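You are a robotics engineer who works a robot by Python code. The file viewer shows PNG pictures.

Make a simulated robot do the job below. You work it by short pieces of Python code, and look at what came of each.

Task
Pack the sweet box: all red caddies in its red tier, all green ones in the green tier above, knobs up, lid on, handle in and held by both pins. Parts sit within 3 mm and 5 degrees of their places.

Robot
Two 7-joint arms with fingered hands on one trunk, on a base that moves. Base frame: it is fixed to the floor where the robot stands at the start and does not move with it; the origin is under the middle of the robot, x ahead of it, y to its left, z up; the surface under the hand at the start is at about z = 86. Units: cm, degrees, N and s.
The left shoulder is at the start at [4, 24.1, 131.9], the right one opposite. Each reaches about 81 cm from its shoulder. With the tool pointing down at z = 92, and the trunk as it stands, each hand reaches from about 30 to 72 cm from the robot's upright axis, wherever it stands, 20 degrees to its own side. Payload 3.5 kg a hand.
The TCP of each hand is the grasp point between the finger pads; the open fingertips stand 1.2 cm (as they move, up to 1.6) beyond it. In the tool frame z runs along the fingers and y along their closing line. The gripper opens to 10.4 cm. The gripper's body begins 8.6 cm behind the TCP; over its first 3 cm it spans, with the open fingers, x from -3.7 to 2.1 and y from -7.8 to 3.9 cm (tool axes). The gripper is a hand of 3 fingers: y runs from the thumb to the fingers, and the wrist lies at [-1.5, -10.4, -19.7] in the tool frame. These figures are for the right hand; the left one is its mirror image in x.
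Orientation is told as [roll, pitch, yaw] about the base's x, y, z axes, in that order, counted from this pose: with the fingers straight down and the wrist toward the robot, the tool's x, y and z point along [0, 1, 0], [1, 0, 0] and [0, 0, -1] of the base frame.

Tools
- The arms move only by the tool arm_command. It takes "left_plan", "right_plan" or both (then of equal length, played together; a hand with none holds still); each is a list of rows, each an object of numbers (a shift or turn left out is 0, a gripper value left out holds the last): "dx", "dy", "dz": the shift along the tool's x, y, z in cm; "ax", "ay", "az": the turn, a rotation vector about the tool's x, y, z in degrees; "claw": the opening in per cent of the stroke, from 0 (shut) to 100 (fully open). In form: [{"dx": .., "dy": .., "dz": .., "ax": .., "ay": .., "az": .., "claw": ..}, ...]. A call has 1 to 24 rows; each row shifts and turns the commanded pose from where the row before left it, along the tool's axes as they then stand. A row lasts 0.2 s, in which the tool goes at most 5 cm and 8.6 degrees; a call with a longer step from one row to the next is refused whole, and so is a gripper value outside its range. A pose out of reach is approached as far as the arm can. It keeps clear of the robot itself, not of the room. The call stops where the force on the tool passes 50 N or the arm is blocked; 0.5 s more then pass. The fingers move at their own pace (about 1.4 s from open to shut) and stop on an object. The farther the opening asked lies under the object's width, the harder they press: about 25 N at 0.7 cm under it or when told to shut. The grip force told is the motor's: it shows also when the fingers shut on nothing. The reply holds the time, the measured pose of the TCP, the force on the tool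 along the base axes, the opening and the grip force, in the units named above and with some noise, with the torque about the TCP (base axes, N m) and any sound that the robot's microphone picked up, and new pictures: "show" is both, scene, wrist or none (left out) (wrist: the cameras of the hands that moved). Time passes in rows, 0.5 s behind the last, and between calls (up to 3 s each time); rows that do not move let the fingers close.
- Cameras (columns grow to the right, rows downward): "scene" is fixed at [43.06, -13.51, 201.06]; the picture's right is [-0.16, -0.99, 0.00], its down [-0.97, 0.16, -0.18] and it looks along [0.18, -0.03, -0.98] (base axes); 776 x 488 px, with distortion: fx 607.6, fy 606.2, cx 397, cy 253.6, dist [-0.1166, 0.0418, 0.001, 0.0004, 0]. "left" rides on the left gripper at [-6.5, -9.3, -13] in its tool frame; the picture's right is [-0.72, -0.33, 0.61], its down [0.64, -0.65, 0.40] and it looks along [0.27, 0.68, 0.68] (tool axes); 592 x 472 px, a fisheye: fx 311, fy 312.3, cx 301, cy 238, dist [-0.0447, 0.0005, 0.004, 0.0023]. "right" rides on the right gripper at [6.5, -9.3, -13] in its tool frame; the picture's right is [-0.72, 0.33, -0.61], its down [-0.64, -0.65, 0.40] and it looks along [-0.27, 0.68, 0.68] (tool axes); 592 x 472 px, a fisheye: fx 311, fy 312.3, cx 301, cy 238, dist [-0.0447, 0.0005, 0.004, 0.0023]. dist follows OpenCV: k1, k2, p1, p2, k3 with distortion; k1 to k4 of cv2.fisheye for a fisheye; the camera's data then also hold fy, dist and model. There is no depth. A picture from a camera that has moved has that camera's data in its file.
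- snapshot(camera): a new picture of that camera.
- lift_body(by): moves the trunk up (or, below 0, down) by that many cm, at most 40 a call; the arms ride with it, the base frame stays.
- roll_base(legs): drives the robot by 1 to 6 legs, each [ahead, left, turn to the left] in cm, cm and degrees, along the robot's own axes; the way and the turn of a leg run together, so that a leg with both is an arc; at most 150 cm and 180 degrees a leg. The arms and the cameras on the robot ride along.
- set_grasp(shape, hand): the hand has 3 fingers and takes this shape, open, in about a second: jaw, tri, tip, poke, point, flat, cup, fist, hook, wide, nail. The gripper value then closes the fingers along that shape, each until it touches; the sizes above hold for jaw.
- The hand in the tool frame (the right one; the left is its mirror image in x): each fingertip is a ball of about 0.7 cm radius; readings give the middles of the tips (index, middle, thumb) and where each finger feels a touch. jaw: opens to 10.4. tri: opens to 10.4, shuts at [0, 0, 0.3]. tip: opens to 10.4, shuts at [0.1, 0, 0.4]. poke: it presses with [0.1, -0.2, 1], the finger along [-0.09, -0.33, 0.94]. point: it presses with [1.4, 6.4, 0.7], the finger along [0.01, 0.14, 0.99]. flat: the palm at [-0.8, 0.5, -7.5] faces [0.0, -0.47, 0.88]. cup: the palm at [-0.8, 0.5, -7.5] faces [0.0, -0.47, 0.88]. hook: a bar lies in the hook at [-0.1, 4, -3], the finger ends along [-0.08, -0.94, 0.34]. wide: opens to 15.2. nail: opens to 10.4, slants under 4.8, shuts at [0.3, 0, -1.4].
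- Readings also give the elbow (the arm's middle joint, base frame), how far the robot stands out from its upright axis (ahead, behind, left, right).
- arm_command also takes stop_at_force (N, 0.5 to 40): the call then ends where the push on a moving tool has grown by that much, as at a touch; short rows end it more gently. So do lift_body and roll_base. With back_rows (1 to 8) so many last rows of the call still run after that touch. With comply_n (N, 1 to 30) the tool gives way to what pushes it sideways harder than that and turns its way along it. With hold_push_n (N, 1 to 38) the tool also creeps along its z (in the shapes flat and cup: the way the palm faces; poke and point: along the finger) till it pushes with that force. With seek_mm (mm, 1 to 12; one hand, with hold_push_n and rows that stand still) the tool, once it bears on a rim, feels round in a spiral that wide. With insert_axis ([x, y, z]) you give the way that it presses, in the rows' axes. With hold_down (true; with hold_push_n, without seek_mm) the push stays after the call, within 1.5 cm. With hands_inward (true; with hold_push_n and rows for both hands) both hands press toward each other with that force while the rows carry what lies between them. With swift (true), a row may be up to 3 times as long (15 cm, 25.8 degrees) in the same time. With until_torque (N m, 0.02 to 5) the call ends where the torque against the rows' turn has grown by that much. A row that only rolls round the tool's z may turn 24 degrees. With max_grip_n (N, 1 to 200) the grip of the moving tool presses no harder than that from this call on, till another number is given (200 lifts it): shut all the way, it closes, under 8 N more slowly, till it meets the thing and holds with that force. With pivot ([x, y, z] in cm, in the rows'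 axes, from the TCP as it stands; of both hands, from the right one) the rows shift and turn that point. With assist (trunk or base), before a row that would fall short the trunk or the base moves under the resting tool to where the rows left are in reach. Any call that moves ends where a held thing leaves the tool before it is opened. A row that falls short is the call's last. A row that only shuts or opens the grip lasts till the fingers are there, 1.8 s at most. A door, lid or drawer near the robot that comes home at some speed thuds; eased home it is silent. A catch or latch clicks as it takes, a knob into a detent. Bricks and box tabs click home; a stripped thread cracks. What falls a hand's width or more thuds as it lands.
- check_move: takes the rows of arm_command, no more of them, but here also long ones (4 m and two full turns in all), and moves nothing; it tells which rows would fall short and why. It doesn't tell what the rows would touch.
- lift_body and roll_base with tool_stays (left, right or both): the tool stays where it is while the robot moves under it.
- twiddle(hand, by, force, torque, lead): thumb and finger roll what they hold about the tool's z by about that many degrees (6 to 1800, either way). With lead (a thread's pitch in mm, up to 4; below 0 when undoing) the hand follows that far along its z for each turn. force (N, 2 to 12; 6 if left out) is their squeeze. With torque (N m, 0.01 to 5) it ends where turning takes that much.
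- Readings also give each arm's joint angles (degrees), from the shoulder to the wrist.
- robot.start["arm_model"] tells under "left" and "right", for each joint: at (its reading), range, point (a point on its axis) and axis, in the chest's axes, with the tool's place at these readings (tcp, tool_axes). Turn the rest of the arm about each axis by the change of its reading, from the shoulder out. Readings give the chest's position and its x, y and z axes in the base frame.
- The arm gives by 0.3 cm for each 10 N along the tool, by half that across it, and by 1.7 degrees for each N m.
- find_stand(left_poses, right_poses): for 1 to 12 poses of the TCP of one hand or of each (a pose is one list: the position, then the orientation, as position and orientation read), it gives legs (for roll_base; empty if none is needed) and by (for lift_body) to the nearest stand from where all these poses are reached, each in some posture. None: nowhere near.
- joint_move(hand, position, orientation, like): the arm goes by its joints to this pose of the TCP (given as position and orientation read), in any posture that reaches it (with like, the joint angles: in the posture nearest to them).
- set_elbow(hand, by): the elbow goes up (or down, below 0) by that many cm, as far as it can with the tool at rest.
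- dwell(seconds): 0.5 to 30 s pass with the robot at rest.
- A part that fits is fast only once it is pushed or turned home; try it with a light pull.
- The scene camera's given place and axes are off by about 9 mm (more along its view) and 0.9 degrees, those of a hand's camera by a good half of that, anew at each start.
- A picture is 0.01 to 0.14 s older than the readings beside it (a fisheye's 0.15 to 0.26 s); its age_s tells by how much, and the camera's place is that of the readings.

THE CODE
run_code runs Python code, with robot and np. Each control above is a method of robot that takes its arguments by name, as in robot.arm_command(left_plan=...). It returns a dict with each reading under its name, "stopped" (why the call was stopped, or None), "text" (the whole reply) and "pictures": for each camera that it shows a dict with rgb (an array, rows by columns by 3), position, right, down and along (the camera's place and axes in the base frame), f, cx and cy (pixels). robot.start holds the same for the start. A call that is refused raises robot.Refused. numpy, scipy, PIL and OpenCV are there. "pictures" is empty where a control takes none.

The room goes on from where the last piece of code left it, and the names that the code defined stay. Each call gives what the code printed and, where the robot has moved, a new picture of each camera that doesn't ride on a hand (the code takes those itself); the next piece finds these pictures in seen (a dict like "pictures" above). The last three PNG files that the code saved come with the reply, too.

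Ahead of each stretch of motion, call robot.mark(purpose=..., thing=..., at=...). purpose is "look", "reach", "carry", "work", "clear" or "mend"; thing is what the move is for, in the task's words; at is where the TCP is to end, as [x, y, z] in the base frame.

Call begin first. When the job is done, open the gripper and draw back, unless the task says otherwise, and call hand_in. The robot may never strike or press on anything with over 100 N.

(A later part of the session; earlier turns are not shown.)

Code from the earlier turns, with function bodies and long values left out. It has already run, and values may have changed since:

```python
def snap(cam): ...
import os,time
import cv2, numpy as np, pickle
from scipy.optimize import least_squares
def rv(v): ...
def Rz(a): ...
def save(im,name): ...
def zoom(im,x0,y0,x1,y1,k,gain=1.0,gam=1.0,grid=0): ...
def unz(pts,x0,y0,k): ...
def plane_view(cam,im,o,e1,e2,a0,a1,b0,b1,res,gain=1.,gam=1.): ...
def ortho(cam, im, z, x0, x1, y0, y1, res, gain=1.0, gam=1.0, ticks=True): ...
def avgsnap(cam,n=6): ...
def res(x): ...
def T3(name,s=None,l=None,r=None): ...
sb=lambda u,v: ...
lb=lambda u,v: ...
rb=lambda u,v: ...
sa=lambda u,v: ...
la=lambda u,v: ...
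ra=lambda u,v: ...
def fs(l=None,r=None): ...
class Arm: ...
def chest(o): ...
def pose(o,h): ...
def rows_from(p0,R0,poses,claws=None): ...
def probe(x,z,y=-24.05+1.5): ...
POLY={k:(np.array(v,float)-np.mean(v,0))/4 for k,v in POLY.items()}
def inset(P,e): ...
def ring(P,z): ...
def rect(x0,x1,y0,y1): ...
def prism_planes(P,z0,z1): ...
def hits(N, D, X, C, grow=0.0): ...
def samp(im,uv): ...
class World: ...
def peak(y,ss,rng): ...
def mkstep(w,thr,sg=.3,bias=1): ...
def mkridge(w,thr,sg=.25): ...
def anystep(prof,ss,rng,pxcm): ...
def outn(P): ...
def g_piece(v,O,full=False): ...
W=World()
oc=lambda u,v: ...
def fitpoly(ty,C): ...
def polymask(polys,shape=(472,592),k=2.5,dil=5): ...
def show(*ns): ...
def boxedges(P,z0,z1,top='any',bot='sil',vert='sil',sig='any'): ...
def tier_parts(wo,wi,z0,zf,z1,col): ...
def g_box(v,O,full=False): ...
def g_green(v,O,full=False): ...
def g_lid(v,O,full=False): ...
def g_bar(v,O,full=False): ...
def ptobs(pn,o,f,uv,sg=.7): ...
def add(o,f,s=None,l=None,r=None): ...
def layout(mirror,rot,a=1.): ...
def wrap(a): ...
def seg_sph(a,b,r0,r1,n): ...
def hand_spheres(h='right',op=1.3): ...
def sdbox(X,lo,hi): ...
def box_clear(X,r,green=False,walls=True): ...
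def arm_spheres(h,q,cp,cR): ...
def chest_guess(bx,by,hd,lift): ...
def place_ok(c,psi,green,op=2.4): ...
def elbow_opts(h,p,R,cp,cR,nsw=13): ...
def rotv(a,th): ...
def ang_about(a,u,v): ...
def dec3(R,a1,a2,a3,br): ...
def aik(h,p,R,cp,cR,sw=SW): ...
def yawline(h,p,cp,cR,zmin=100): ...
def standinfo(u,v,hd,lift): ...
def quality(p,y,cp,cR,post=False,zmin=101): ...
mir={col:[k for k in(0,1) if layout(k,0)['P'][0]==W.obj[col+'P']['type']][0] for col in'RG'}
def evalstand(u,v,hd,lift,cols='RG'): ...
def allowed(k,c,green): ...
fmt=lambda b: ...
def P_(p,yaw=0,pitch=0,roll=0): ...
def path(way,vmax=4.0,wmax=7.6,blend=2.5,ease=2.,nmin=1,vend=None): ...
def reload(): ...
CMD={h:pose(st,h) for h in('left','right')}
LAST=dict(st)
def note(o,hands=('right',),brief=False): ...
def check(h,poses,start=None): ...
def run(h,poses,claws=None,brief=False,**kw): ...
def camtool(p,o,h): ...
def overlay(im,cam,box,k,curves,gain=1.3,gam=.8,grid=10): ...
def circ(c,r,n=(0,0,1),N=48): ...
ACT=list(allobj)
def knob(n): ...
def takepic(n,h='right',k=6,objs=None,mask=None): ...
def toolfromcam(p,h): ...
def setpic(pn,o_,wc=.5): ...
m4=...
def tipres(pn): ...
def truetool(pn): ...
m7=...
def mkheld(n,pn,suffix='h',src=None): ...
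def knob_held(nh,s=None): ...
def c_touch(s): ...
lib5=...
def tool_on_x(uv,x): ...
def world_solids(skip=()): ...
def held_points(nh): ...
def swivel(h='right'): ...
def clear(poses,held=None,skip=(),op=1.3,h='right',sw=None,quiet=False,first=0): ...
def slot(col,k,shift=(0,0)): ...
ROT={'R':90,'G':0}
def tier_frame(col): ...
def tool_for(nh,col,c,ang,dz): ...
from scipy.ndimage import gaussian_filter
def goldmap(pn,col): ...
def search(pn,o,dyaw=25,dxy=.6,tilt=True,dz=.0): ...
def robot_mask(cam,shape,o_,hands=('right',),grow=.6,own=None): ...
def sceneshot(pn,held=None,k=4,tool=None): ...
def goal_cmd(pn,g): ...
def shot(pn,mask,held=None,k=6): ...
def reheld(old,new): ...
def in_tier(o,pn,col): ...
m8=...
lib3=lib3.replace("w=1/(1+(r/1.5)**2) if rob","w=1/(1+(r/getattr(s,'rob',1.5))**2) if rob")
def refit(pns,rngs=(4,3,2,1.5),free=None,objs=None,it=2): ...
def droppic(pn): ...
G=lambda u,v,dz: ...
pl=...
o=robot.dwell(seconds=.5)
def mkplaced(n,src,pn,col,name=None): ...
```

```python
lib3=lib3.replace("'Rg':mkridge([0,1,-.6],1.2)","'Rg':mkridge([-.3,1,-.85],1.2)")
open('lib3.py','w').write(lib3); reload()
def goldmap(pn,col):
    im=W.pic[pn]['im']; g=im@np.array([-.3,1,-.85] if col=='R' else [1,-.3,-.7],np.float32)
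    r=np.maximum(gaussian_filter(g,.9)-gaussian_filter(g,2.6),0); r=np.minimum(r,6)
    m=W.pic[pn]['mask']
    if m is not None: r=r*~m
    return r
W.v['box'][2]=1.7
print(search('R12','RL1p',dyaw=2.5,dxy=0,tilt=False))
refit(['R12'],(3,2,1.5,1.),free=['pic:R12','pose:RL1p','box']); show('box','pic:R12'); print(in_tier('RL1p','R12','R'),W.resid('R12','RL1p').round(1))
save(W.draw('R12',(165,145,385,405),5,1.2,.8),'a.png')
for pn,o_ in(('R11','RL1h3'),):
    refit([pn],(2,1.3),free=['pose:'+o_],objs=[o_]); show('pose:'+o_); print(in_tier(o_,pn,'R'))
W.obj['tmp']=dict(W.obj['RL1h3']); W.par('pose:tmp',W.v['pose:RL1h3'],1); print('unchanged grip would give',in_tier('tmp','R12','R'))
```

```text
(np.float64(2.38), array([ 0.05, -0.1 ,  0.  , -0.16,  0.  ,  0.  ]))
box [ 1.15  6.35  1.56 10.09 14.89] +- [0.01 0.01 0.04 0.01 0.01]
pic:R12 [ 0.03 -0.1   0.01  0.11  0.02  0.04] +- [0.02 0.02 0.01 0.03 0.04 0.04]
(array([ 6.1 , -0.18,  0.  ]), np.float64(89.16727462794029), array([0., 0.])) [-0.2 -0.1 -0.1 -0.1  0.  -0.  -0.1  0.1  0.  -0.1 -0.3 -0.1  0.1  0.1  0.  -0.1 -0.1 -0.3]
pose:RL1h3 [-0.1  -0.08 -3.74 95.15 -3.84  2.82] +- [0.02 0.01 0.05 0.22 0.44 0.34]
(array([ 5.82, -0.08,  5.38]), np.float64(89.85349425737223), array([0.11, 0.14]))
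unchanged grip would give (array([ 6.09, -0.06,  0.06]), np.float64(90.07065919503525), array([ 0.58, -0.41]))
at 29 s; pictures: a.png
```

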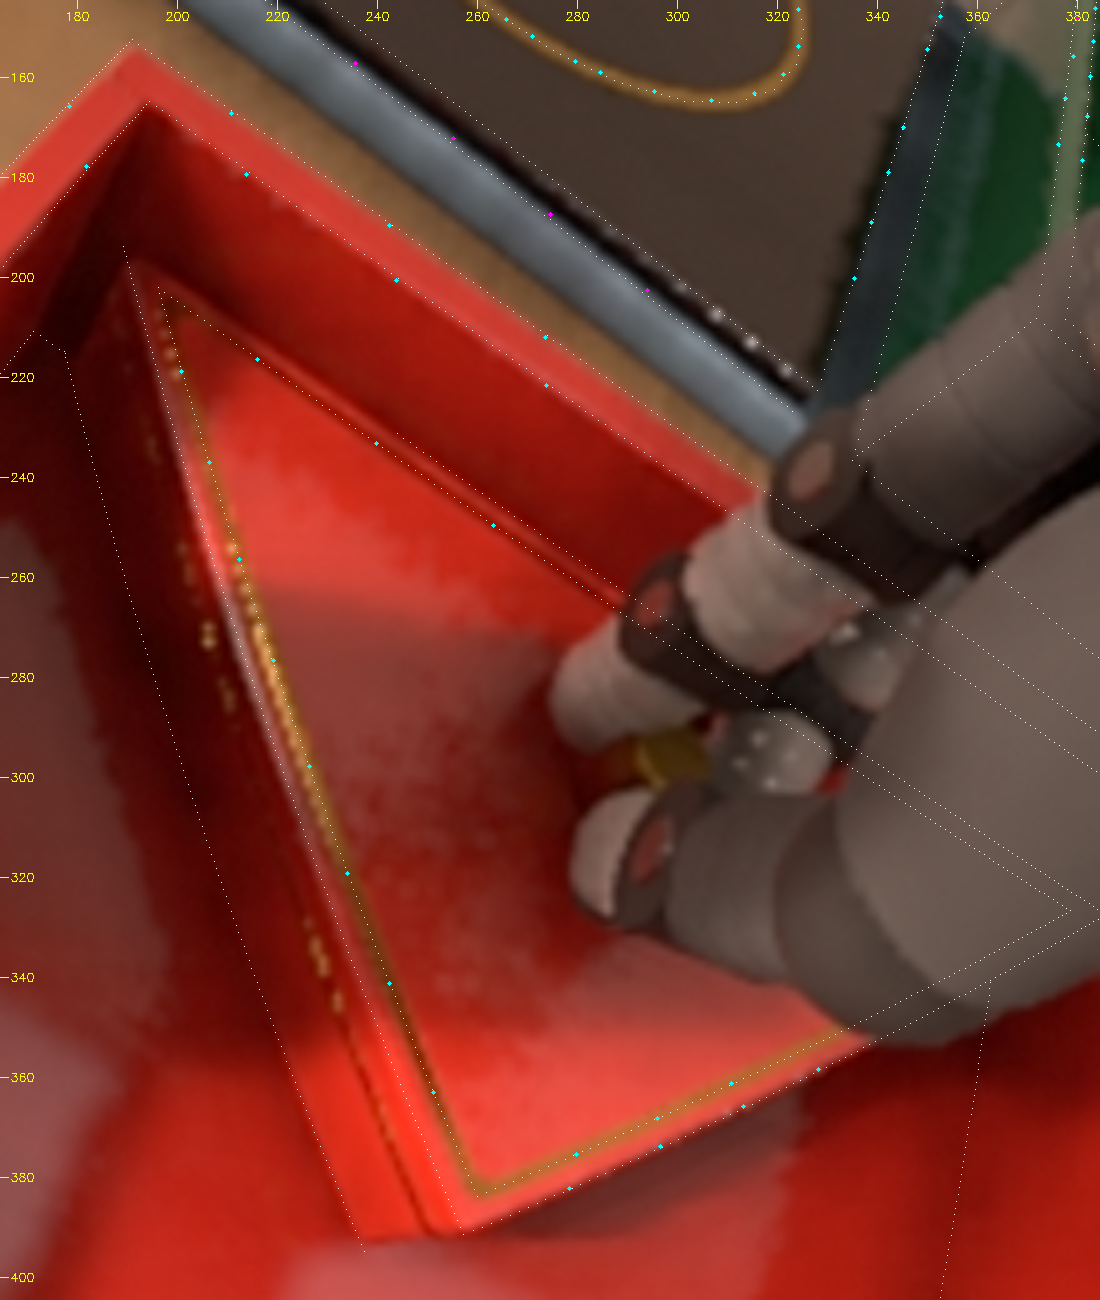

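```python
ACT.append('RL1p')
W.extra.append((lambda s:(s.v['box'][2]-1.62)/.05,['box']))
def fullsolve(it=2):
    t=time.time(); m=W.solve(it=it); print('full',round(m,2),round(time.time()-t,1),'s')
for pn in('R1','R2','R3','R4','R8'): W.sg['pic:'+pn][:]=[.15]*3+[.2]*3
fullsolve(); show('cam:right','piece','tier','box','pose:box','pose:RL2'); print(in_tier('RL1p','R12','R'))
KN=np.array([.05,.12,1.27])   # knob base in the tool frame at the grasp
def grasp_pose(n,yaw,pitch=0,roll=0,dz=0):
    R=P_([0,0,0],yaw,pitch,roll)[1]; return knob(n)+[0,0,.9+dz]-R@(KN-[0,0,.9]),R
def release_and_reach(n,yaw,pitch=0,roll=0,claw=10,back=(0,-.15,0),via=(),up=None,pre=2.2,claw2=21,go=True,pn=None,zc=99.5):
    p0,R0_=CMD['right']; g=grasp_pose(n,yaw,pitch,roll); p1=p0+R0_@np.array(back)
    up=up or max(zc-p1[2],4)
    way=[(p1,R0_),(p1+[0,0,min(up,4.5)],R0_),(p1+[0,0,up],None)]+[(np.array(v,float),None) for v in via]+[(g[0]+[0,0,pre+4],g[1]),(g[0]+[0,0,pre],g[1])]
    pl=path(way,blend=3,vmax=4.7,wmax=8.2)
    print('rows',len(pl)); clear(pl,None,op=1.6,first=1); check('right',pl)
    return [(p0,R0_),(p1,R0_)],pl,g
rel,pl,g=release_and_reach('RL2',-14,0,-3,via=[(76,-6,101)])
print(np.array([p[0] for p in pl]).round(1).tolist())
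```

```text
full 0.43 2.0 s
cam:right [-0.24 -0.1  -0.92  0.15  0.27 -0.35] +- [0.04 0.04 0.05 0.06 0.06 0.05]
piece [18.03  0.07  0.34  2.54] +- [0.03 0.01 0.   0.01]
tier [9.76 9.07] +- [0.01 0.01]
box [ 1.16  6.37  1.59 10.08 14.89] +- [0.03 0.02 0.03 0.02 0.02]
pose:box [63.78 11.02  0.   -4.38  0.    0.  ] +- [0.05 0.05 0.   0.05 0.   0.  ]
pose:RL2 [ 78.33 -61.61   0.    -8.45   0.     0.  ] +- [0.07 0.07 0.   0.1  0.   0.  ]
(array([ 6.1 , -0.18,  0.  ]), np.float64(89.20805401554286), array([0., 0.]))
rows 20
clear {'tips': (0.81, 'RL21', 19), 'hand': (3.48, 'box12', 3), 'arm': (6.07, 'box11', 1)} swivel 86.0 min joint margin 16
check: every row is in reach
[[69.6, 10.3, 92.9], [69.6, 10.3, 96.4], [70.4, 8.1, 99.7], [72.1, 3.8, 100.1], [73.8, -0.5, 100.5], [75.5, -4.8, 100.9], [76.1, -9.4, 100.7], [76.3, -14.0, 100.4], [76.5, -18.6, 100.0], [76.7, -23.2, 99.7], [76.9, -27.8, 99.3], [77.0, -32.5, 99.0], [77.2, -37.1, 98.6], [77.4, -41.7, 98.3], [77.6, -46.3, 97.9], [77.8, -50.9, 97.5], [78.0, -55.5, 97.2], [78.1, -60.1, 96.7], [78.2, -61.6, 93.9], [78.2, -61.6, 92.7]]
at 29 s; pictures: scene
```

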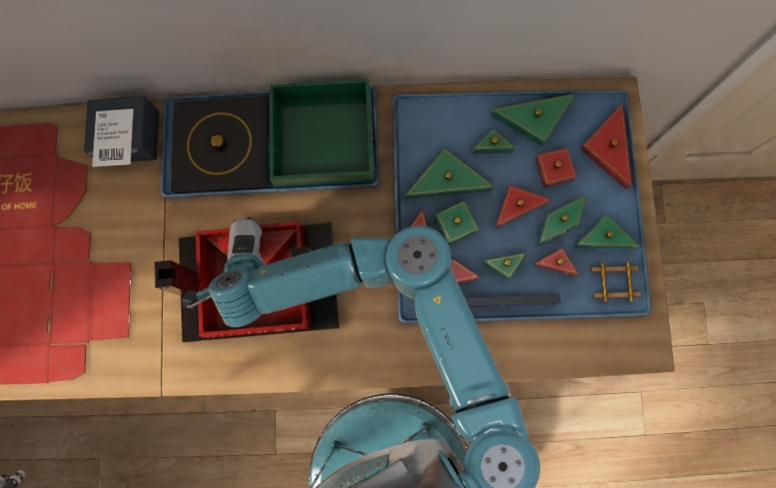

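```python
def do_release(rel,claw):
    robot.mark(purpose='clear',thing='caddy knob',at=[float(x) for x in rel[1][0]])
    return run('right',[rel[1],rel[1]],[claw,claw])
def do_reach(n,pl,g,claw2=21,thing=None,k=2):
    robot.mark(purpose='reach',thing=thing or ('red' if n[0]=='R' else 'green')+' caddy',at=[float(x) for x in g[0]])
    pl=pl+[pl[-1]]*(1 if len(pl)<24 else 0)
    return run('right',pl,[None]*k+[claw2]*(len(pl)-k))
o=do_release(rel,10)
if not any(o.get('right_touch') or [None]):
    o=do_reach('RL2',pl,g)
    shot('R13',m4); refit(['R13'],(4,2.5,1.5),free=['pic:R13','pose:RL2']); show('pic:R13','pose:RL2')
    tp,tR=truetool('R13'); print('knob in tool',tR.T@(knob('RL2')-tp),tp-CMD['right'][0]); save(W.draw('R13',None,2),'a.png')
```

```text
right t 29.5 pos [69.4  10.37 91.87] ori [4.6, -3.2, -9.8] err [-0.16  0.09  0.1 ] [ 0.  -0.  -0.1] F [0.4, 0.7, 0.2] T [0.01, 0.01, 0.0] open 0.66 grip 0.1
   q [88.6, 17.0, -90.8, 90.5, 40.9, -93.9, 106.9] elbow [57.62, -18.95, 113.09] tips [[1.07, 0.95, 0.54], [-1.08, 0.52, 0.23], [-0.12, -1.43, 0.18]]
    right_touch : [[0.66, 0.86, 0.81], [-0.4, 0.32, 0.25], [0.28, -1.64, 1.16]]
    right joints allow a turn about the tool's z of : [80.0, -160.0]
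at 29 s; pictures: scene
```

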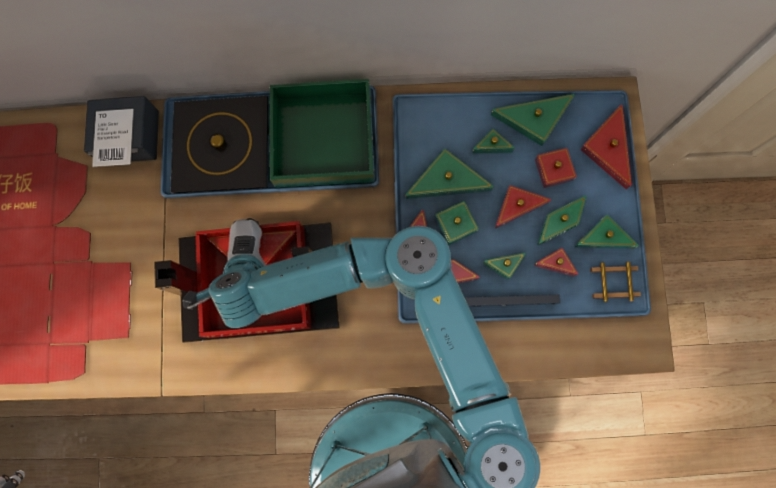

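```python
p1,R1_=CMD['right']
o=run('right',[(p1+[.1,0,.15],R1_),(p1+[.1,0,.15],R1_)],[15,15])
o=robot.dwell(seconds=.5); note(o)
W.obj['RL1q']=dict(W.obj['RL1p']); W.par('pose:RL1q',W.v['pose:RL1p'],W.sg['pose:RL1p']); ACT[ACT.index('RL1p')]='RL1q'
shot('R13',m4|m8); refit(['R13'],(4,2.5,1.5),free=['pic:R13','pose:RL1q']); show('pic:R13'); print(in_tier('RL1q','R13','R'))
save(W.draw('R13',(165,145,385,405),5,1.2,.8),'a.png')
```

```text
right t 30.4 pos [69.29 10.3  91.91] ori [4.6, -3.2, -9.8] err [-0.37  0.02 -0.01] [ 0.  -0.  -0.1] F [-7.0, -1.2, 1.6] T [0.01, -0.06, -0.15] open 1.75 grip 0.1
   q [88.7, 16.9, -90.7, 90.6, 41.1, -94.2, 107.0] elbow [57.76, -18.76, 113.02] tips [[0.97, 1.6, 0.36], [-0.84, 1.24, 0.32], [-0.04, -1.65, 0.35]]
    right_touch : [None, [-0.84, 3.62, -0.58], None]
    right joints allow a turn about the tool's z of : [80.0, -160.0]
right t 30.9 pos [69.39 10.28 92.2 ] ori [4.4, -3.2, -9.8] err [-0.27  0.    0.28] [-0.2   0.03 -0.11] F [-7.1, -1.4, 1.6] T [0.02, -0.08, -0.18] open 1.56 grip 0.0
   q [88.7, 16.9, -90.7, 90.7, 41.1, -94.3, 107.1] elbow [57.76, -18.76, 113.02] tips [[0.97, 1.6, 0.36], [-0.93, 1.29, 0.37], [-0.01, -1.55, 0.36]]
    left_mean force : [0.05, -0.04, -0.11]
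    right_mean force : [-6.92, -1.29, 1.4]
    right_touch : [[0.49, 0.99, 0.44], [-0.75, 3.53, -0.49], None]
pic:R13 [ 0.01 -0.    0.14  0.15  0.02 -0.02] +- [0.02 0.01 0.01 0.02 0.03 0.03]
(array([ 6.  , -0.11,  0.  ]), np.float64(88.6690130748294), array([0., 0.]))
at 31 s; pictures: scene, a.png
```

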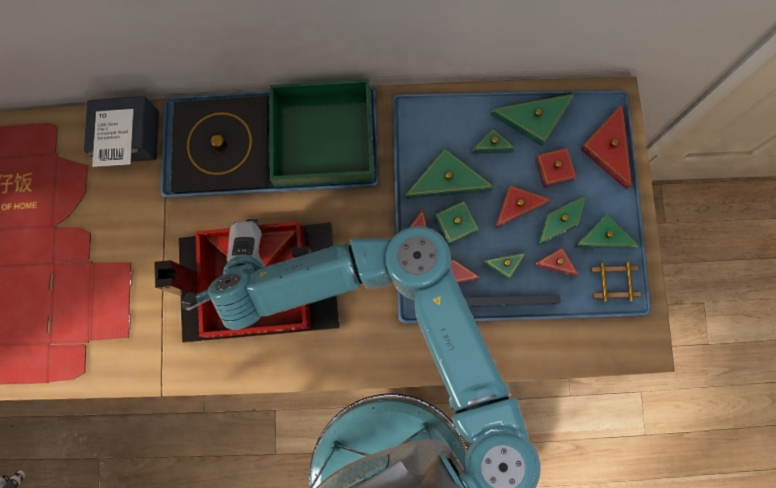

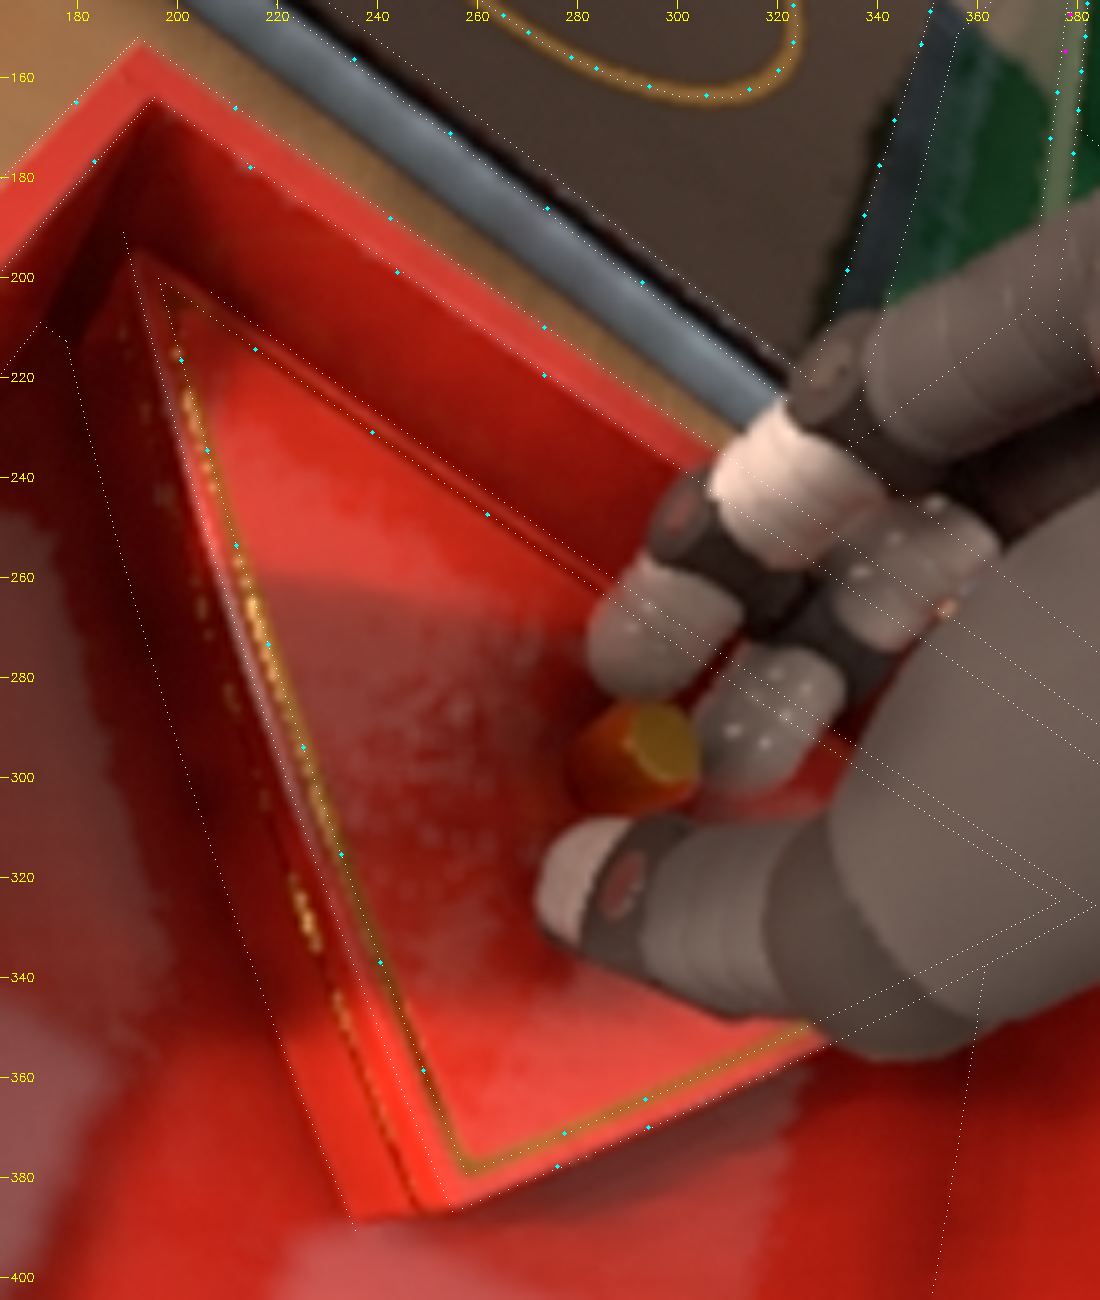

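```python
from scipy.optimize import linprog
def poly_at(ty,c,ang):
    a,e,g,h=W.v['piece']; P=inset(POLY[ty]*a,e)
    # acute corners are cut a little
    out=[]
    for i,p in enumerate(P):
        d0=P[i-1]-p;d1=P[(i+1)%len(P)]-p;d0/=np.linalg.norm(d0);d1/=np.linalg.norm(d1)
        if d0@d1>.5: out+=[p+d0*.1,p+d1*.1]
        else: out.append(p)
    return np.array(out)@Rz(ang)[:2,:2].T+c
def sep(A,B):
    best=-9
    for P,Q in((A,B),(B,A)):
        n=outn(P)[:,:2]; best=max(best,((Q@n.T).min(0)-(P*n).sum(1)).max())
    return best
def gaps(polys):
    wi=W.v['tier'][1]; ks=list(polys); g={}
    for i,k in enumerate(ks):
        P=polys[k]
        for nm,v in(('far',wi-P[:,0].max()),('near',wi+P[:,0].min()),('left',wi-P[:,1].max()),('right',wi+P[:,1].min())):
            if v<.8: g[(k,nm)]=v
        for j in ks[:i]:
            v=sep(P,polys[j])
            if v<.8: g[(k,j)]=v
    return g
def spread(col,placed,only=None):
    """best even clearance for the pieces not yet placed"""
    lay=layout(mir[col],ROT[col],W.v['piece'][0]); fixed={k:poly_at(lay[k][0],t[:2],y) for k,(t,y,_) in placed.items()}
    free=[k for k in lay if k not in placed and (only is None or k in only)]
    mk=lambda x:{**fixed,**{k:poly_at(lay[k][0],lay[k][1]+x[3*i:3*i+2],lay[k][2][0]+x[3*i+2]*5) for i,k in enumerate(free)}}
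    keys=[k for k in gaps(mk(np.zeros(3*len(free)))) if k[0] in free]
    def gv(x): g=gaps(mk(x)); return np.array([g.get(k,.8) for k in keys])
    o=least_squares(lambda x:np.r_[np.exp(-gv(x)/.12),x*.05],np.zeros(3*len(free)),diff_step=None,x_scale=.1)
    return {k:(o.x[3*i:3*i+2].round(2),round(o.x[3*i+2]*5,1)) for i,k in enumerate(free)},{k:round(v,2) for k,v in zip(keys,gv(o.x))}
for La in(in_tier('RL1q','R13','R'),(np.array([6.13,-.13,0]),90,0)):
    print(La); print(spread('R',{'La':La},['Lb'])); s,g=spread('R',{'La':La}); print(s); print(sorted(g.values()))
```

```text
(array([ 6.  , -0.11,  0.  ]), np.float64(88.6690130748294), array([0., 0.]))
({'Lb': (array([-0.16,  0.16]), np.float64(-1.3))}, {('Lb', 'far'): np.float64(0.53), ('Lb', 'near'): np.float64(0.08), ('Lb', 'right'): np.float64(0.09), ('Lb', 'La'): np.float64(0.07)})
{'Lb': (array([-0.17, -0.09]), np.float64(-0.0)), 'M': (array([-0.01,  0.01]), np.float64(-0.0)), 'Q': (array([-0.02, -0.01]), np.float64(-0.2)), 'Se': (array([ 0.03, -0.03]), np.float64(-0.0)), 'Sc': (array([-0.04, -0.01]), np.float64(-0.1)), 'P': (array([-0.02,  0.03]), np.float64(-0.0))}
[np.float64(0.04), np.float64(0.05), np.float64(0.11), np.float64(0.11), np.float64(0.11), np.float64(0.12), np.float64(0.12), np.float64(0.12), np.float64(0.13), np.float64(0.13), np.float64(0.14), np.float64(0.15), np.float64(0.15), np.float64(0.16), np.float64(0.17), np.float64(0.17), np.float64(0.2), np.float64(0.22), np.float64(0.27), np.float64(0.29), np.float64(0.3), np.float64(0.32), np.float64(0.33), np.float64(0.47), np.float64(0.52)]
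(array([ 6.13, -0.13,  0.  ]), 90, 0)
({'Lb': (array([0., 0.]), np.float64(0.0))}, {('Lb', 'far'): np.float64(0.3), ('Lb', 'near'): np.float64(0.3), ('Lb', 'right'): np.float64(0.13), ('Lb', 'La'): np.float64(0.14)})
{'Lb': (array([ 0., -0.]), np.float64(-0.0)), 'M': (array([-0.,  0.]), np.float64(-0.0)), 'Q': (array([ 0., -0.]), np.float64(-0.0)), 'Se': (array([ 0., -0.]), np.float64(0.0)), 'Sc': (array([-0., -0.]), np.float64(-0.0)), 'P': (array([0., 0.]), np.float64(-0.0))}
[np.float64(0.13), np.float64(0.13), np.float64(0.13), np.float64(0.13), np.float64(0.13), np.float64(0.14), np.float64(0.15), np.float64(0.15), np.float64(0.15), np.float64(0.15), np.float64(0.15), np.float64(0.15), np.float64(0.15), np.float64(0.15), np.float64(0.16), np.float64(0.3), np.float64(0.3), np.float64(0.3), np.float64(0.31), np.float64(0.32), np.float64(0.32), np.float64(0.32), np.float64(0.32), np.float64(0.33), np.float64(0.46)]
at 31 s; pictures: none, as the robot has not moved
```

```python
tp,tR=truetool('R13'); kq=knob('RL1q'); tb,Rb=W.opose('box')
th=np.array([0,-1.55,.36]); T0=tp+tR@th+[.1,0,0]; print('thumb rel knob',Rb.T@(T0-kq))
off=CMD['right'][0]-(tp+[.1,0,0])
def thumb_pose(rel,pitch):
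    R=rv(Rb[:,1]*pitch)@CMD['right'][1]; return kq+Rb@np.array(rel)-R@th+off,R
r0=Rb.T@(T0-kq); zt=1.0
pl=[thumb_pose([r0[0]+.05,r0[1]*.7,zt],-6),thumb_pose([r0[0]+.15,r0[1]*.3,zt],-12),thumb_pose([-1.6,0,zt],-18)]
pl2=[thumb_pose([u,0,zt],-18) for u in np.arange(-1.5,-.85,.08)]
clear(pl+pl2,None,op=1.5); check('right',pl+pl2)
robot.mark(purpose='mend',thing='large red caddy, flush to the wall',at=[float(x) for x in pl2[-1][0]])
o=run('right',pl); o=run('right',pl2,stop_at_force=2.5)
o=robot.dwell(seconds=.5); note(o)
ACT[ACT.index('RL1q')]='RL1r'; W.obj['RL1r']=dict(W.obj['RL1q']); W.par('pose:RL1r',W.v['pose:RL1q'],W.sg['pose:RL1q'])
shot('R14',m4|m8); refit(['R14'],(4,2.5,1.5),free=['pic:R14','pose:RL1r']); show('pic:R14'); print(in_tier('RL1r','R14','R'))
save(W.draw('R14',None,2.5,1.2,.8),'a.png')
```

```text
thumb rel knob [-1.79  0.01  1.  ]
clear {'tips': (-0.97, 'RL1q1', 11), 'hand': (1.74, 'RL1q1', 11), 'arm': (2.26, 'box11', 11)} swivel 86.0 min joint margin 13
check: every row is in reach
right t 32.0 pos [69.62 10.22 92.39] ori [6.1, -21.2, -9.8] err [-0.02 -0.04  0.02] [-0.25 -0.04  0.18] F [-0.3, 0.3, 0.6] T [0.01, 0.0, 0.0] open 1.55 grip 0.1
   q [88.1, 14.4, -99.1, 96.6, 24.1, -101.3, 116.3] elbow [57.17, -17.43, 112.2] tips [[0.81, 1.47, 0.52], [-0.79, 1.89, 0.65], [-0.01, -1.55, 0.36]]
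    right_touch : [None, None, [0.32, -1.69, 0.98]]
    right joints allow a turn about the tool's z of : [80.0, -100.0]
right t 33.9 pos [69.89 10.26 92.41] ori [6.1, -21.1, -9.9] err [-0.49  0.05  0.04] [-0.24  0.06  0.08] F [-1.0, 0.0, 0.0] T [0.01, 0.0, 0.03] open 1.55 grip 0.0
   q [88.2, 14.5, -98.9, 96.1, 24.1, -100.8, 115.9] elbow [57.59, -17.56, 112.36] tips [[0.81, 1.47, 0.52], [-0.96, 1.51, 0.39], [-0.01, -1.55, 0.36]]
    right_touch : [None, None, [0.1, -1.05, 0.5]]
    right joints allow a turn about the tool's z of : [80.0, -100.0]
    stopped in row 7 (right hand) : the force on the tool changed by as much as was asked; the commanded pose now lies on the row's line, as far along as the tool got
   STOPPED: stopped in row 7 (right hand): the force on the tool changed by as much as was asked; the commanded pose now lies on the row's line, as far along as the tool got
right t 34.4 pos [69.9  10.27 92.39] ori [6.1, -21.1, -9.9] err [ 0.01  0.01 -0.02] [0. 0. 0.] F [-0.8, -0.3, -0.1] T [0.03, -0.02, 0.01] open 1.62 grip 0.0
   q [88.1, 14.5, -98.9, 96.0, 24.1, -100.8, 115.9] elbow [57.59, -17.56, 112.36] tips [[0.81, 1.47, 0.52], [-0.96, 1.51, 0.39], [-0.01, -1.55, 0.36]]
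    left_mean force : [-0.22, 0.07, -0.05]
    right_mean force : [-0.59, 0.01, -0.63]
    right_touch : [None, None, [0.05, -1.05, 0.48]]
pic:R14 [0.05 0.09 0.04 0.1  0.08 0.11] +- [0.02 0.01 0.01 0.03 0.03 0.03]
(array([ 6.23, -0.11,  0.  ]), np.float64(89.96468306079242), array([0., 0.]))
at 34 s; pictures: scene, a.png
```

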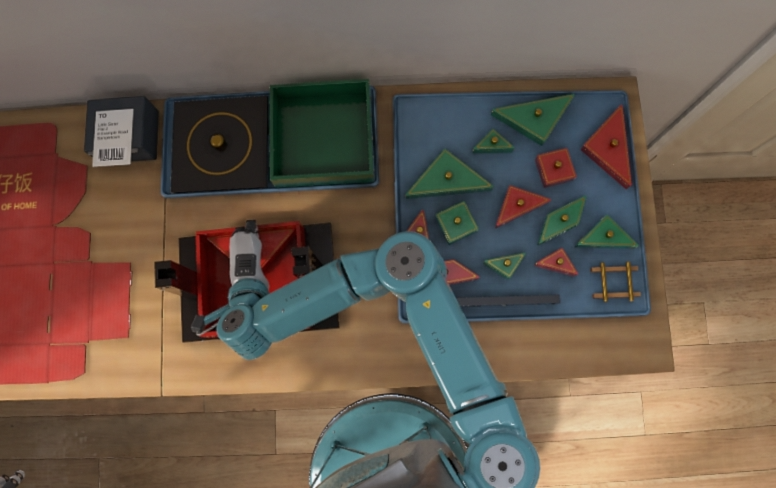

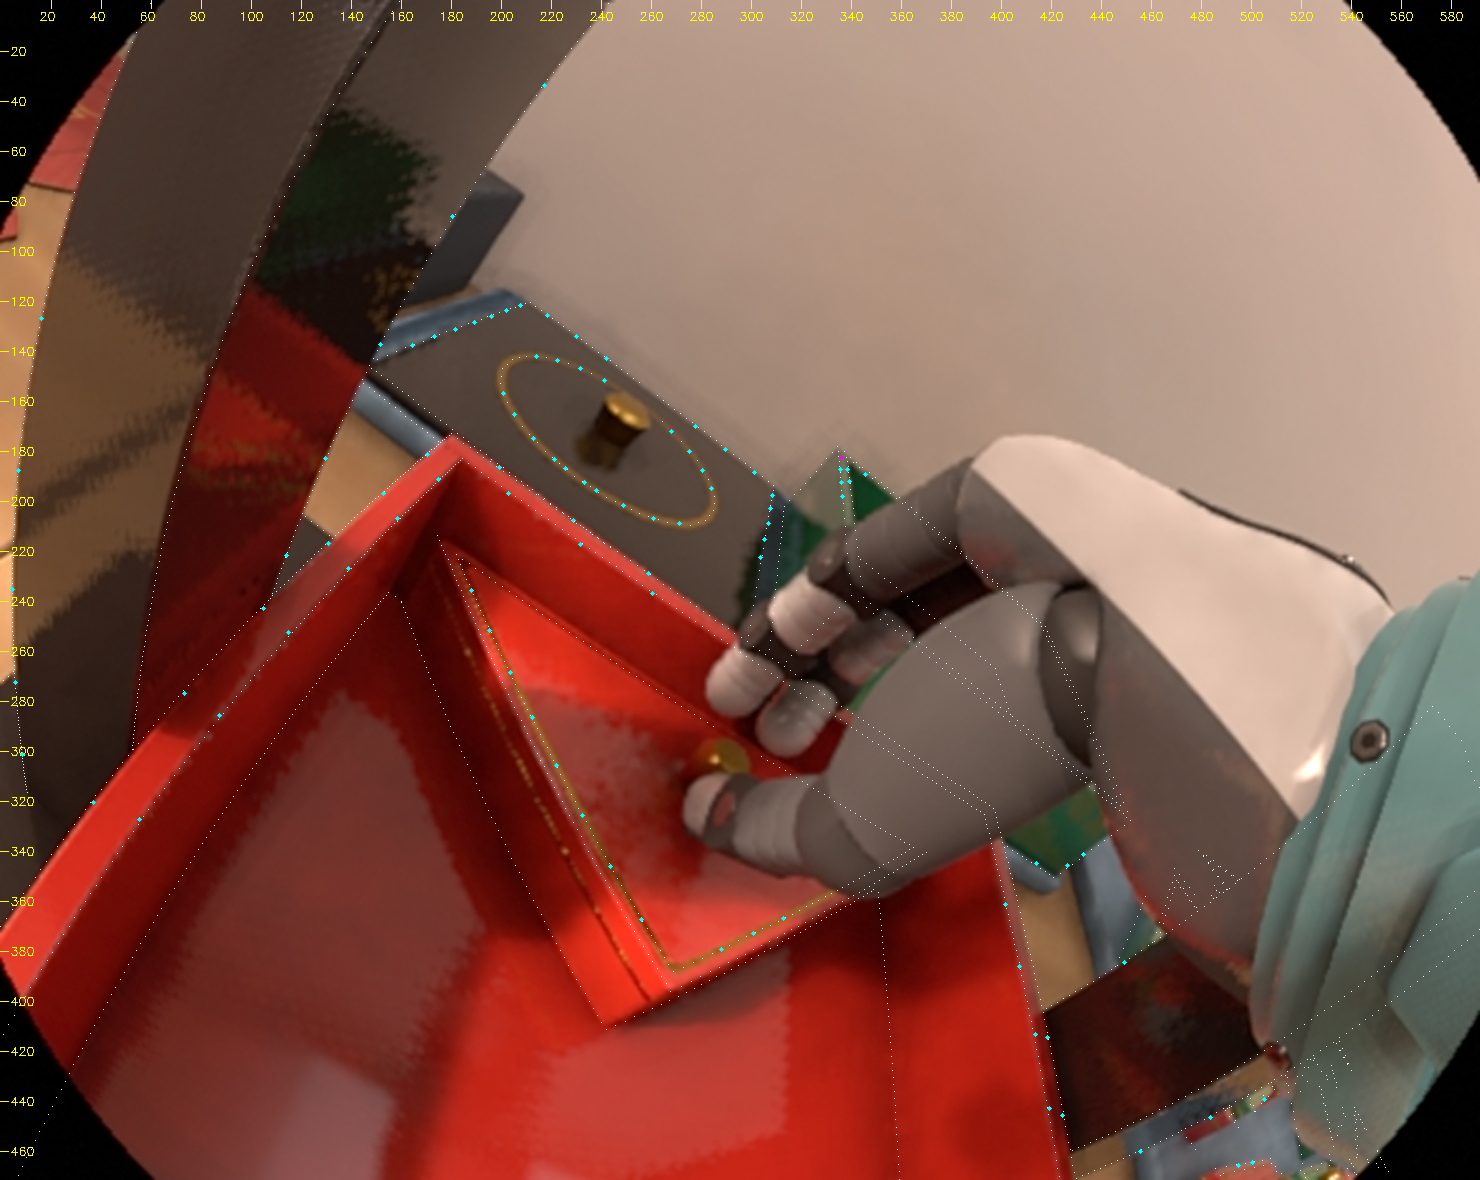

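```python
lib5+=r'''
def hand_spheres(h='right',op=1.3):
    yf,yt=(.5,1.15) if op is None or op<.5 else (.8+op/2,.8+op/2); S=[]
    for x0,x1,dy in((.9,.9,1.05),(-.95,-1.5,1.4)):
        dip=(x0,.1+yf*.92+dy,-.9); pip=((x0+x1)/2,1.1+yf*.7+dy,-3.2)
        S+=seg_sph((x0,yf,.42),dip,.72,.88,4)+seg_sph(dip,pip,.88,.98,4)[1:]+seg_sph(pip,(x1,3,-8),.98,1.1,5)[1:]
    ip=(0,-yt-1.1,-1.5)
    S+=seg_sph((0,-yt,.35),ip,.8,.95,4)+seg_sph(ip,(.3,-2.4-yt*.55,-4),.95,1.15,4)[1:]+seg_sph((.3,-2.4-yt*.55,-4),(.3,-3.2,-8),1.2,2.,4)[1:]
    S+=seg_sph((-.5,1.4,-9),(-1.0,-3.8,-11.3),2.5,2.7,4)+[(-1.5,-6.3,-14.2,3.4),(-1.5,-8.3,-17,3.4),(-1.5,-10.4,-19.7,4.2)]
    S+=seg_sph((2,-7.5,-14),(6.5,-9.8,-13.8),.8,.8,4)+[(6.8,-10,-13.7,1.8)]
    S=np.array(S)
    if h=='left': S[:,0]*=-1
    return S
'''
open('lib5.py','w').write(lib5); reload()
rel,pl,g=release_and_reach('RL2',-14,0,-3,back=(0,-.25,-.05),via=[(76,-6,101.5)])
pl=[rel[1]]+pl
o=do_reach('RL2',pl,g,k=3)
shot('R15',m4); refit(['R15'],(4,2.5,1.5),free=['pic:R15','pose:RL2']); show('pic:R15','pose:RL2')
tp,tR=truetool('R15'); print('knob in tool',tR.T@(knob('RL2')-tp),tp-CMD['right'][0]); save(W.draw('R15',None,2),'a.png')
sceneshot('S15'); refit(['S15'],(1.5,1.2),free=['pose:RL1r']); print(in_tier('RL1r','S15','R'),W.resid('S15','box').round(1),W.resid('S15','RL1r').round(1)); save(W.draw('S15',(170,210,330,345),7),'b.png')
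```

```text
rows 20
clear {'tips': (0.79, 'RL21', 19), 'hand': (1.98, 'box12', 3), 'arm': (5.17, 'box11', 1)} swivel 90.0 min joint margin 10
check: every row is in reach
right t 39.1 pos [ 78.4  -61.67  92.57] ori [-3.0, 0.1, -13.8] err [ 0.19 -0.06 -0.15] [0.02 0.1  0.2 ] F [0.3, 0.2, 0.6] T [-0.01, -0.01, 0.01] open 2.23 grip 0.0
   q [84.2, 90.8, -88.3, 57.2, 92.1, -42.7, 3.2] elbow [42.14, -51.1, 117.19] tips [[0.98, 1.76, 0.48], [-0.93, 1.77, 0.31], [0.06, -1.89, 0.3]]
    right joints allow a turn about the tool's z of : [90.0, -30.0]
pic:R15 [ 0.26 -0.1  -0.09  0.06 -0.14  0.02] +- [0.02 0.02 0.01 0.04 0.05 0.03]
pose:RL2 [ 78.34 -61.64   0.    -8.44   0.     0.  ] +- [0.01 0.01 0.   0.07 0.   0.  ]
knob in tool [ 0.2  -0.13  3.73] [ 0.27 -0.07  0.26]
(array([ 6.22, -0.08,  0.  ]), np.float64(90.04184672889133), array([0., 0.])) [ 0.   0.1 -0.2 -0.6 -0.5  0.   0.3  0.1 -1.4 -1.6 -1.4 -0.6 -1.4 -1.9 -1.8 -1.8  0.2  0.   0.2 -0.   1.7  1.2  2.   2.   1.2  1.   1.7  1.6  0.7 -0.8 -0.8
 -1.  -0.6 -0.1 -0.2 -0.4 -0.7 -0.7 -0.9 -0.5 -1.1 -0.3  0.  -0.   0.8 -1.7 -0.1 -0.4 -0.3 -0.3 -0.   0.1 -0.  -0.1  0.1  0.2  0.1 -1.1 -0.2 -0.  -0.4 -0.
 -0.6 -0.3 -0.3 -0.3 -0.4 -0.7 -0.8 -0.6  0.4  0.5  0.1  0.3  0.  -0.   0.1 -0.3  0.1  0.5  0.8 -0.9 -0.3 -0.6  0.7 -0.1  0.3 -1.   0.2 -0.3 -0.1  0.  -0.4
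 -0.1 -0.6  0.3  0.7  0.  -0.4  0.8  0.1  1.2  0.8 -0.9 -2.1] [-0.8 -2.3 -2.6 -2.3 -2.5 -2.2 -2.5 -1.9 -1.1 -0.6 -0.  -0.6 -1.2 -1.4 -1.3 -0.3 -0.1  0.1  0.3 -0.2  0.3  0.1 -1.1 -1.2 -1.2 -1.2 -1.  -1.  -1.3]
at 39 s; pictures: scene, a.png, b.png
```

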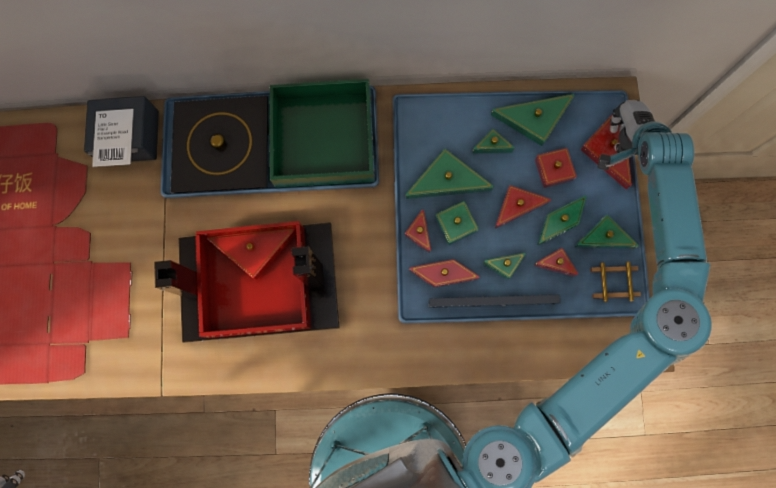

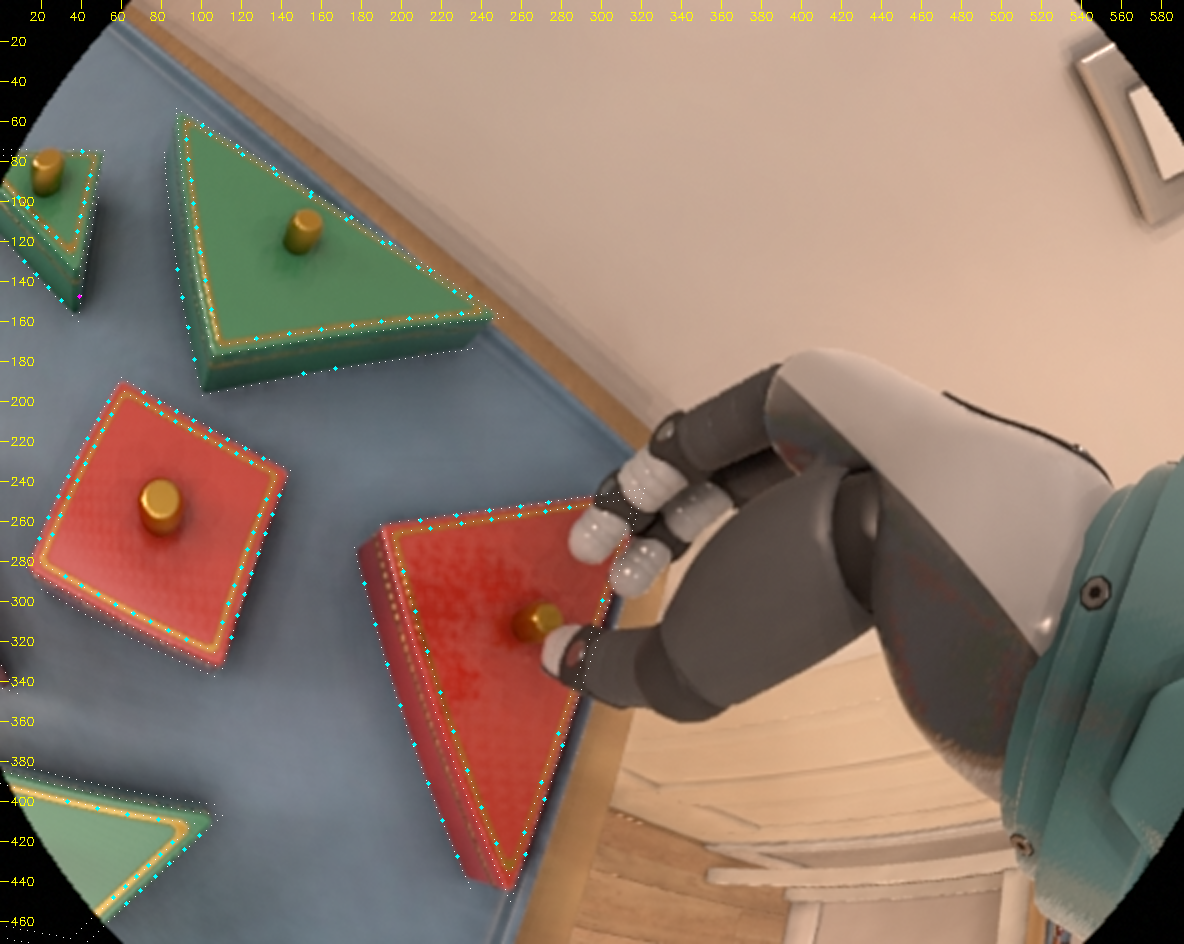

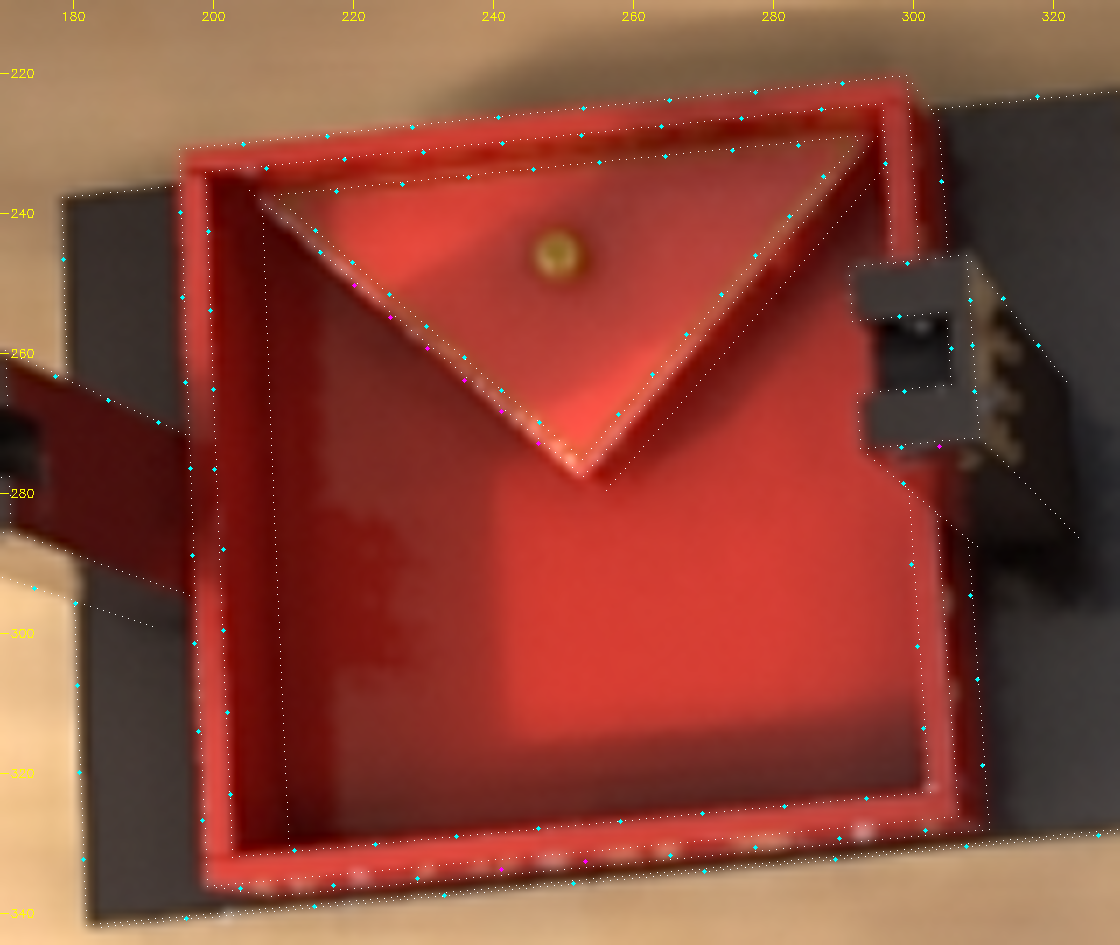

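```python
def camtoolnow():
    return toolfromcam(snap('right'),'right')
def do_grasp(n,g,force=8,dz=0.):
    tp,tR=camtoolnow(); pr=pose(LAST,'right')[0]; tp=.7*tp+.3*pr
    p0,R0_=CMD['right']; off=p0-tp; print('cmd-true',off)
    R=g[1]; tgt=knob(n)+[0,0,.9+dz]-R@(KN-[0,0,.9])+off; d=p0[2]-tgt[2]
    pl=[(tgt+[0,0,d*f],R) for f in(.6,.25,.07,0)]
    o=run('right',pl+[pl[-1]]*2,[None]*4+[0,0],max_grip_n=force); return o
o=do_grasp('RL2',g)
o=robot.dwell(seconds=.5); note(o)
shot('R16',m7); droppic('R16'); W.pic['R16']['objs']=list(ACT); nh=mkheld('RL2','R16'); W.pic['R16']['objs']=[x for x in ACT if x!='RL2']+[nh]; v0=W.v['pose:'+nh].copy()
print(search('R16',nh,dyaw=15,dxy=.3)); refit(['R16'],(3,2,1.5),free=['pic:R16','pose:'+nh]); print(v0); show('pose:'+nh,'pic:R16'); print(knob_held(nh))
save(W.draw('R16',(150,180,400,472),4),'a.png')
```

```text
cmd-true [-0.19  0.02  0.03]
right t 41.5 pos [ 78.02 -61.62  90.48] ori [-3.0, 0.1, -13.9] err [-0.01 -0.   -0.07] [0.02 0.1  0.1 ] F [0.3, -1.2, 0.7] T [-0.01, -0.01, 0.03] open 0.75 grip 8.4
   q [81.3, 90.8, -90.6, 57.9, 94.3, -38.4, 3.9] elbow [42.19, -51.22, 117.11] tips [[0.88, 1.1, 0.41], [-0.99, 0.92, 0.43], [0.08, -1.11, 0.26]]
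    left_mean force : [0.05, -0.17, -0.23]
    right_mean force : [-0.17, 0.44, 0.19]
    right_touch : [[0.59, 0.66, 0.31], [-0.48, 0.5, 0.3], [0.11, -0.55, 0.29]]
    right joints allow a turn about the tool's z of : [90.0, -30.0]
right t 42.0 pos [ 78.03 -61.64  90.49] ori [-3.0, 0.1, -13.9] err [ 0.   -0.02 -0.06] [0.02 0.1  0.1 ] F [0.7, -0.4, 0.2] T [-0.01, -0.02, -0.01] open 0.7 grip 8.1
   q [81.3, 90.8, -90.6, 57.9, 94.3, -38.4, 3.9] elbow [42.19, -51.22, 117.11] tips [[0.88, 1.1, 0.41], [-0.94, 0.79, 0.45], [0.08, -1.11, 0.26]]
    left_mean force : [0.03, -0.13, 0.06]
    right_mean force : [0.17, 0.07, -0.21]
    right_touch : [[0.55, 0.68, 0.25], [-0.53, 0.46, 0.31], [0.06, -0.54, 0.26]]
(np.float64(3.03), array([-0.15, -0.07,  0.05,  0.08,  1.55,  0.81]))
[ 0.31  0.34 -4.    5.5   3.04 -0.15]
pose:RL2h [ 0.19  0.28 -3.93  5.19  3.43 -0.02] +- [0.02 0.02 0.04 0.28 0.51 0.36]
pic:R16 [-0.1  -0.03  0.   -0.04 -0.03 -0.05] +- [0.01 0.02 0.02 0.05 0.06 0.04]
[0.07 0.19 0.5 ]
at 42 s; pictures: scene, a.png
```

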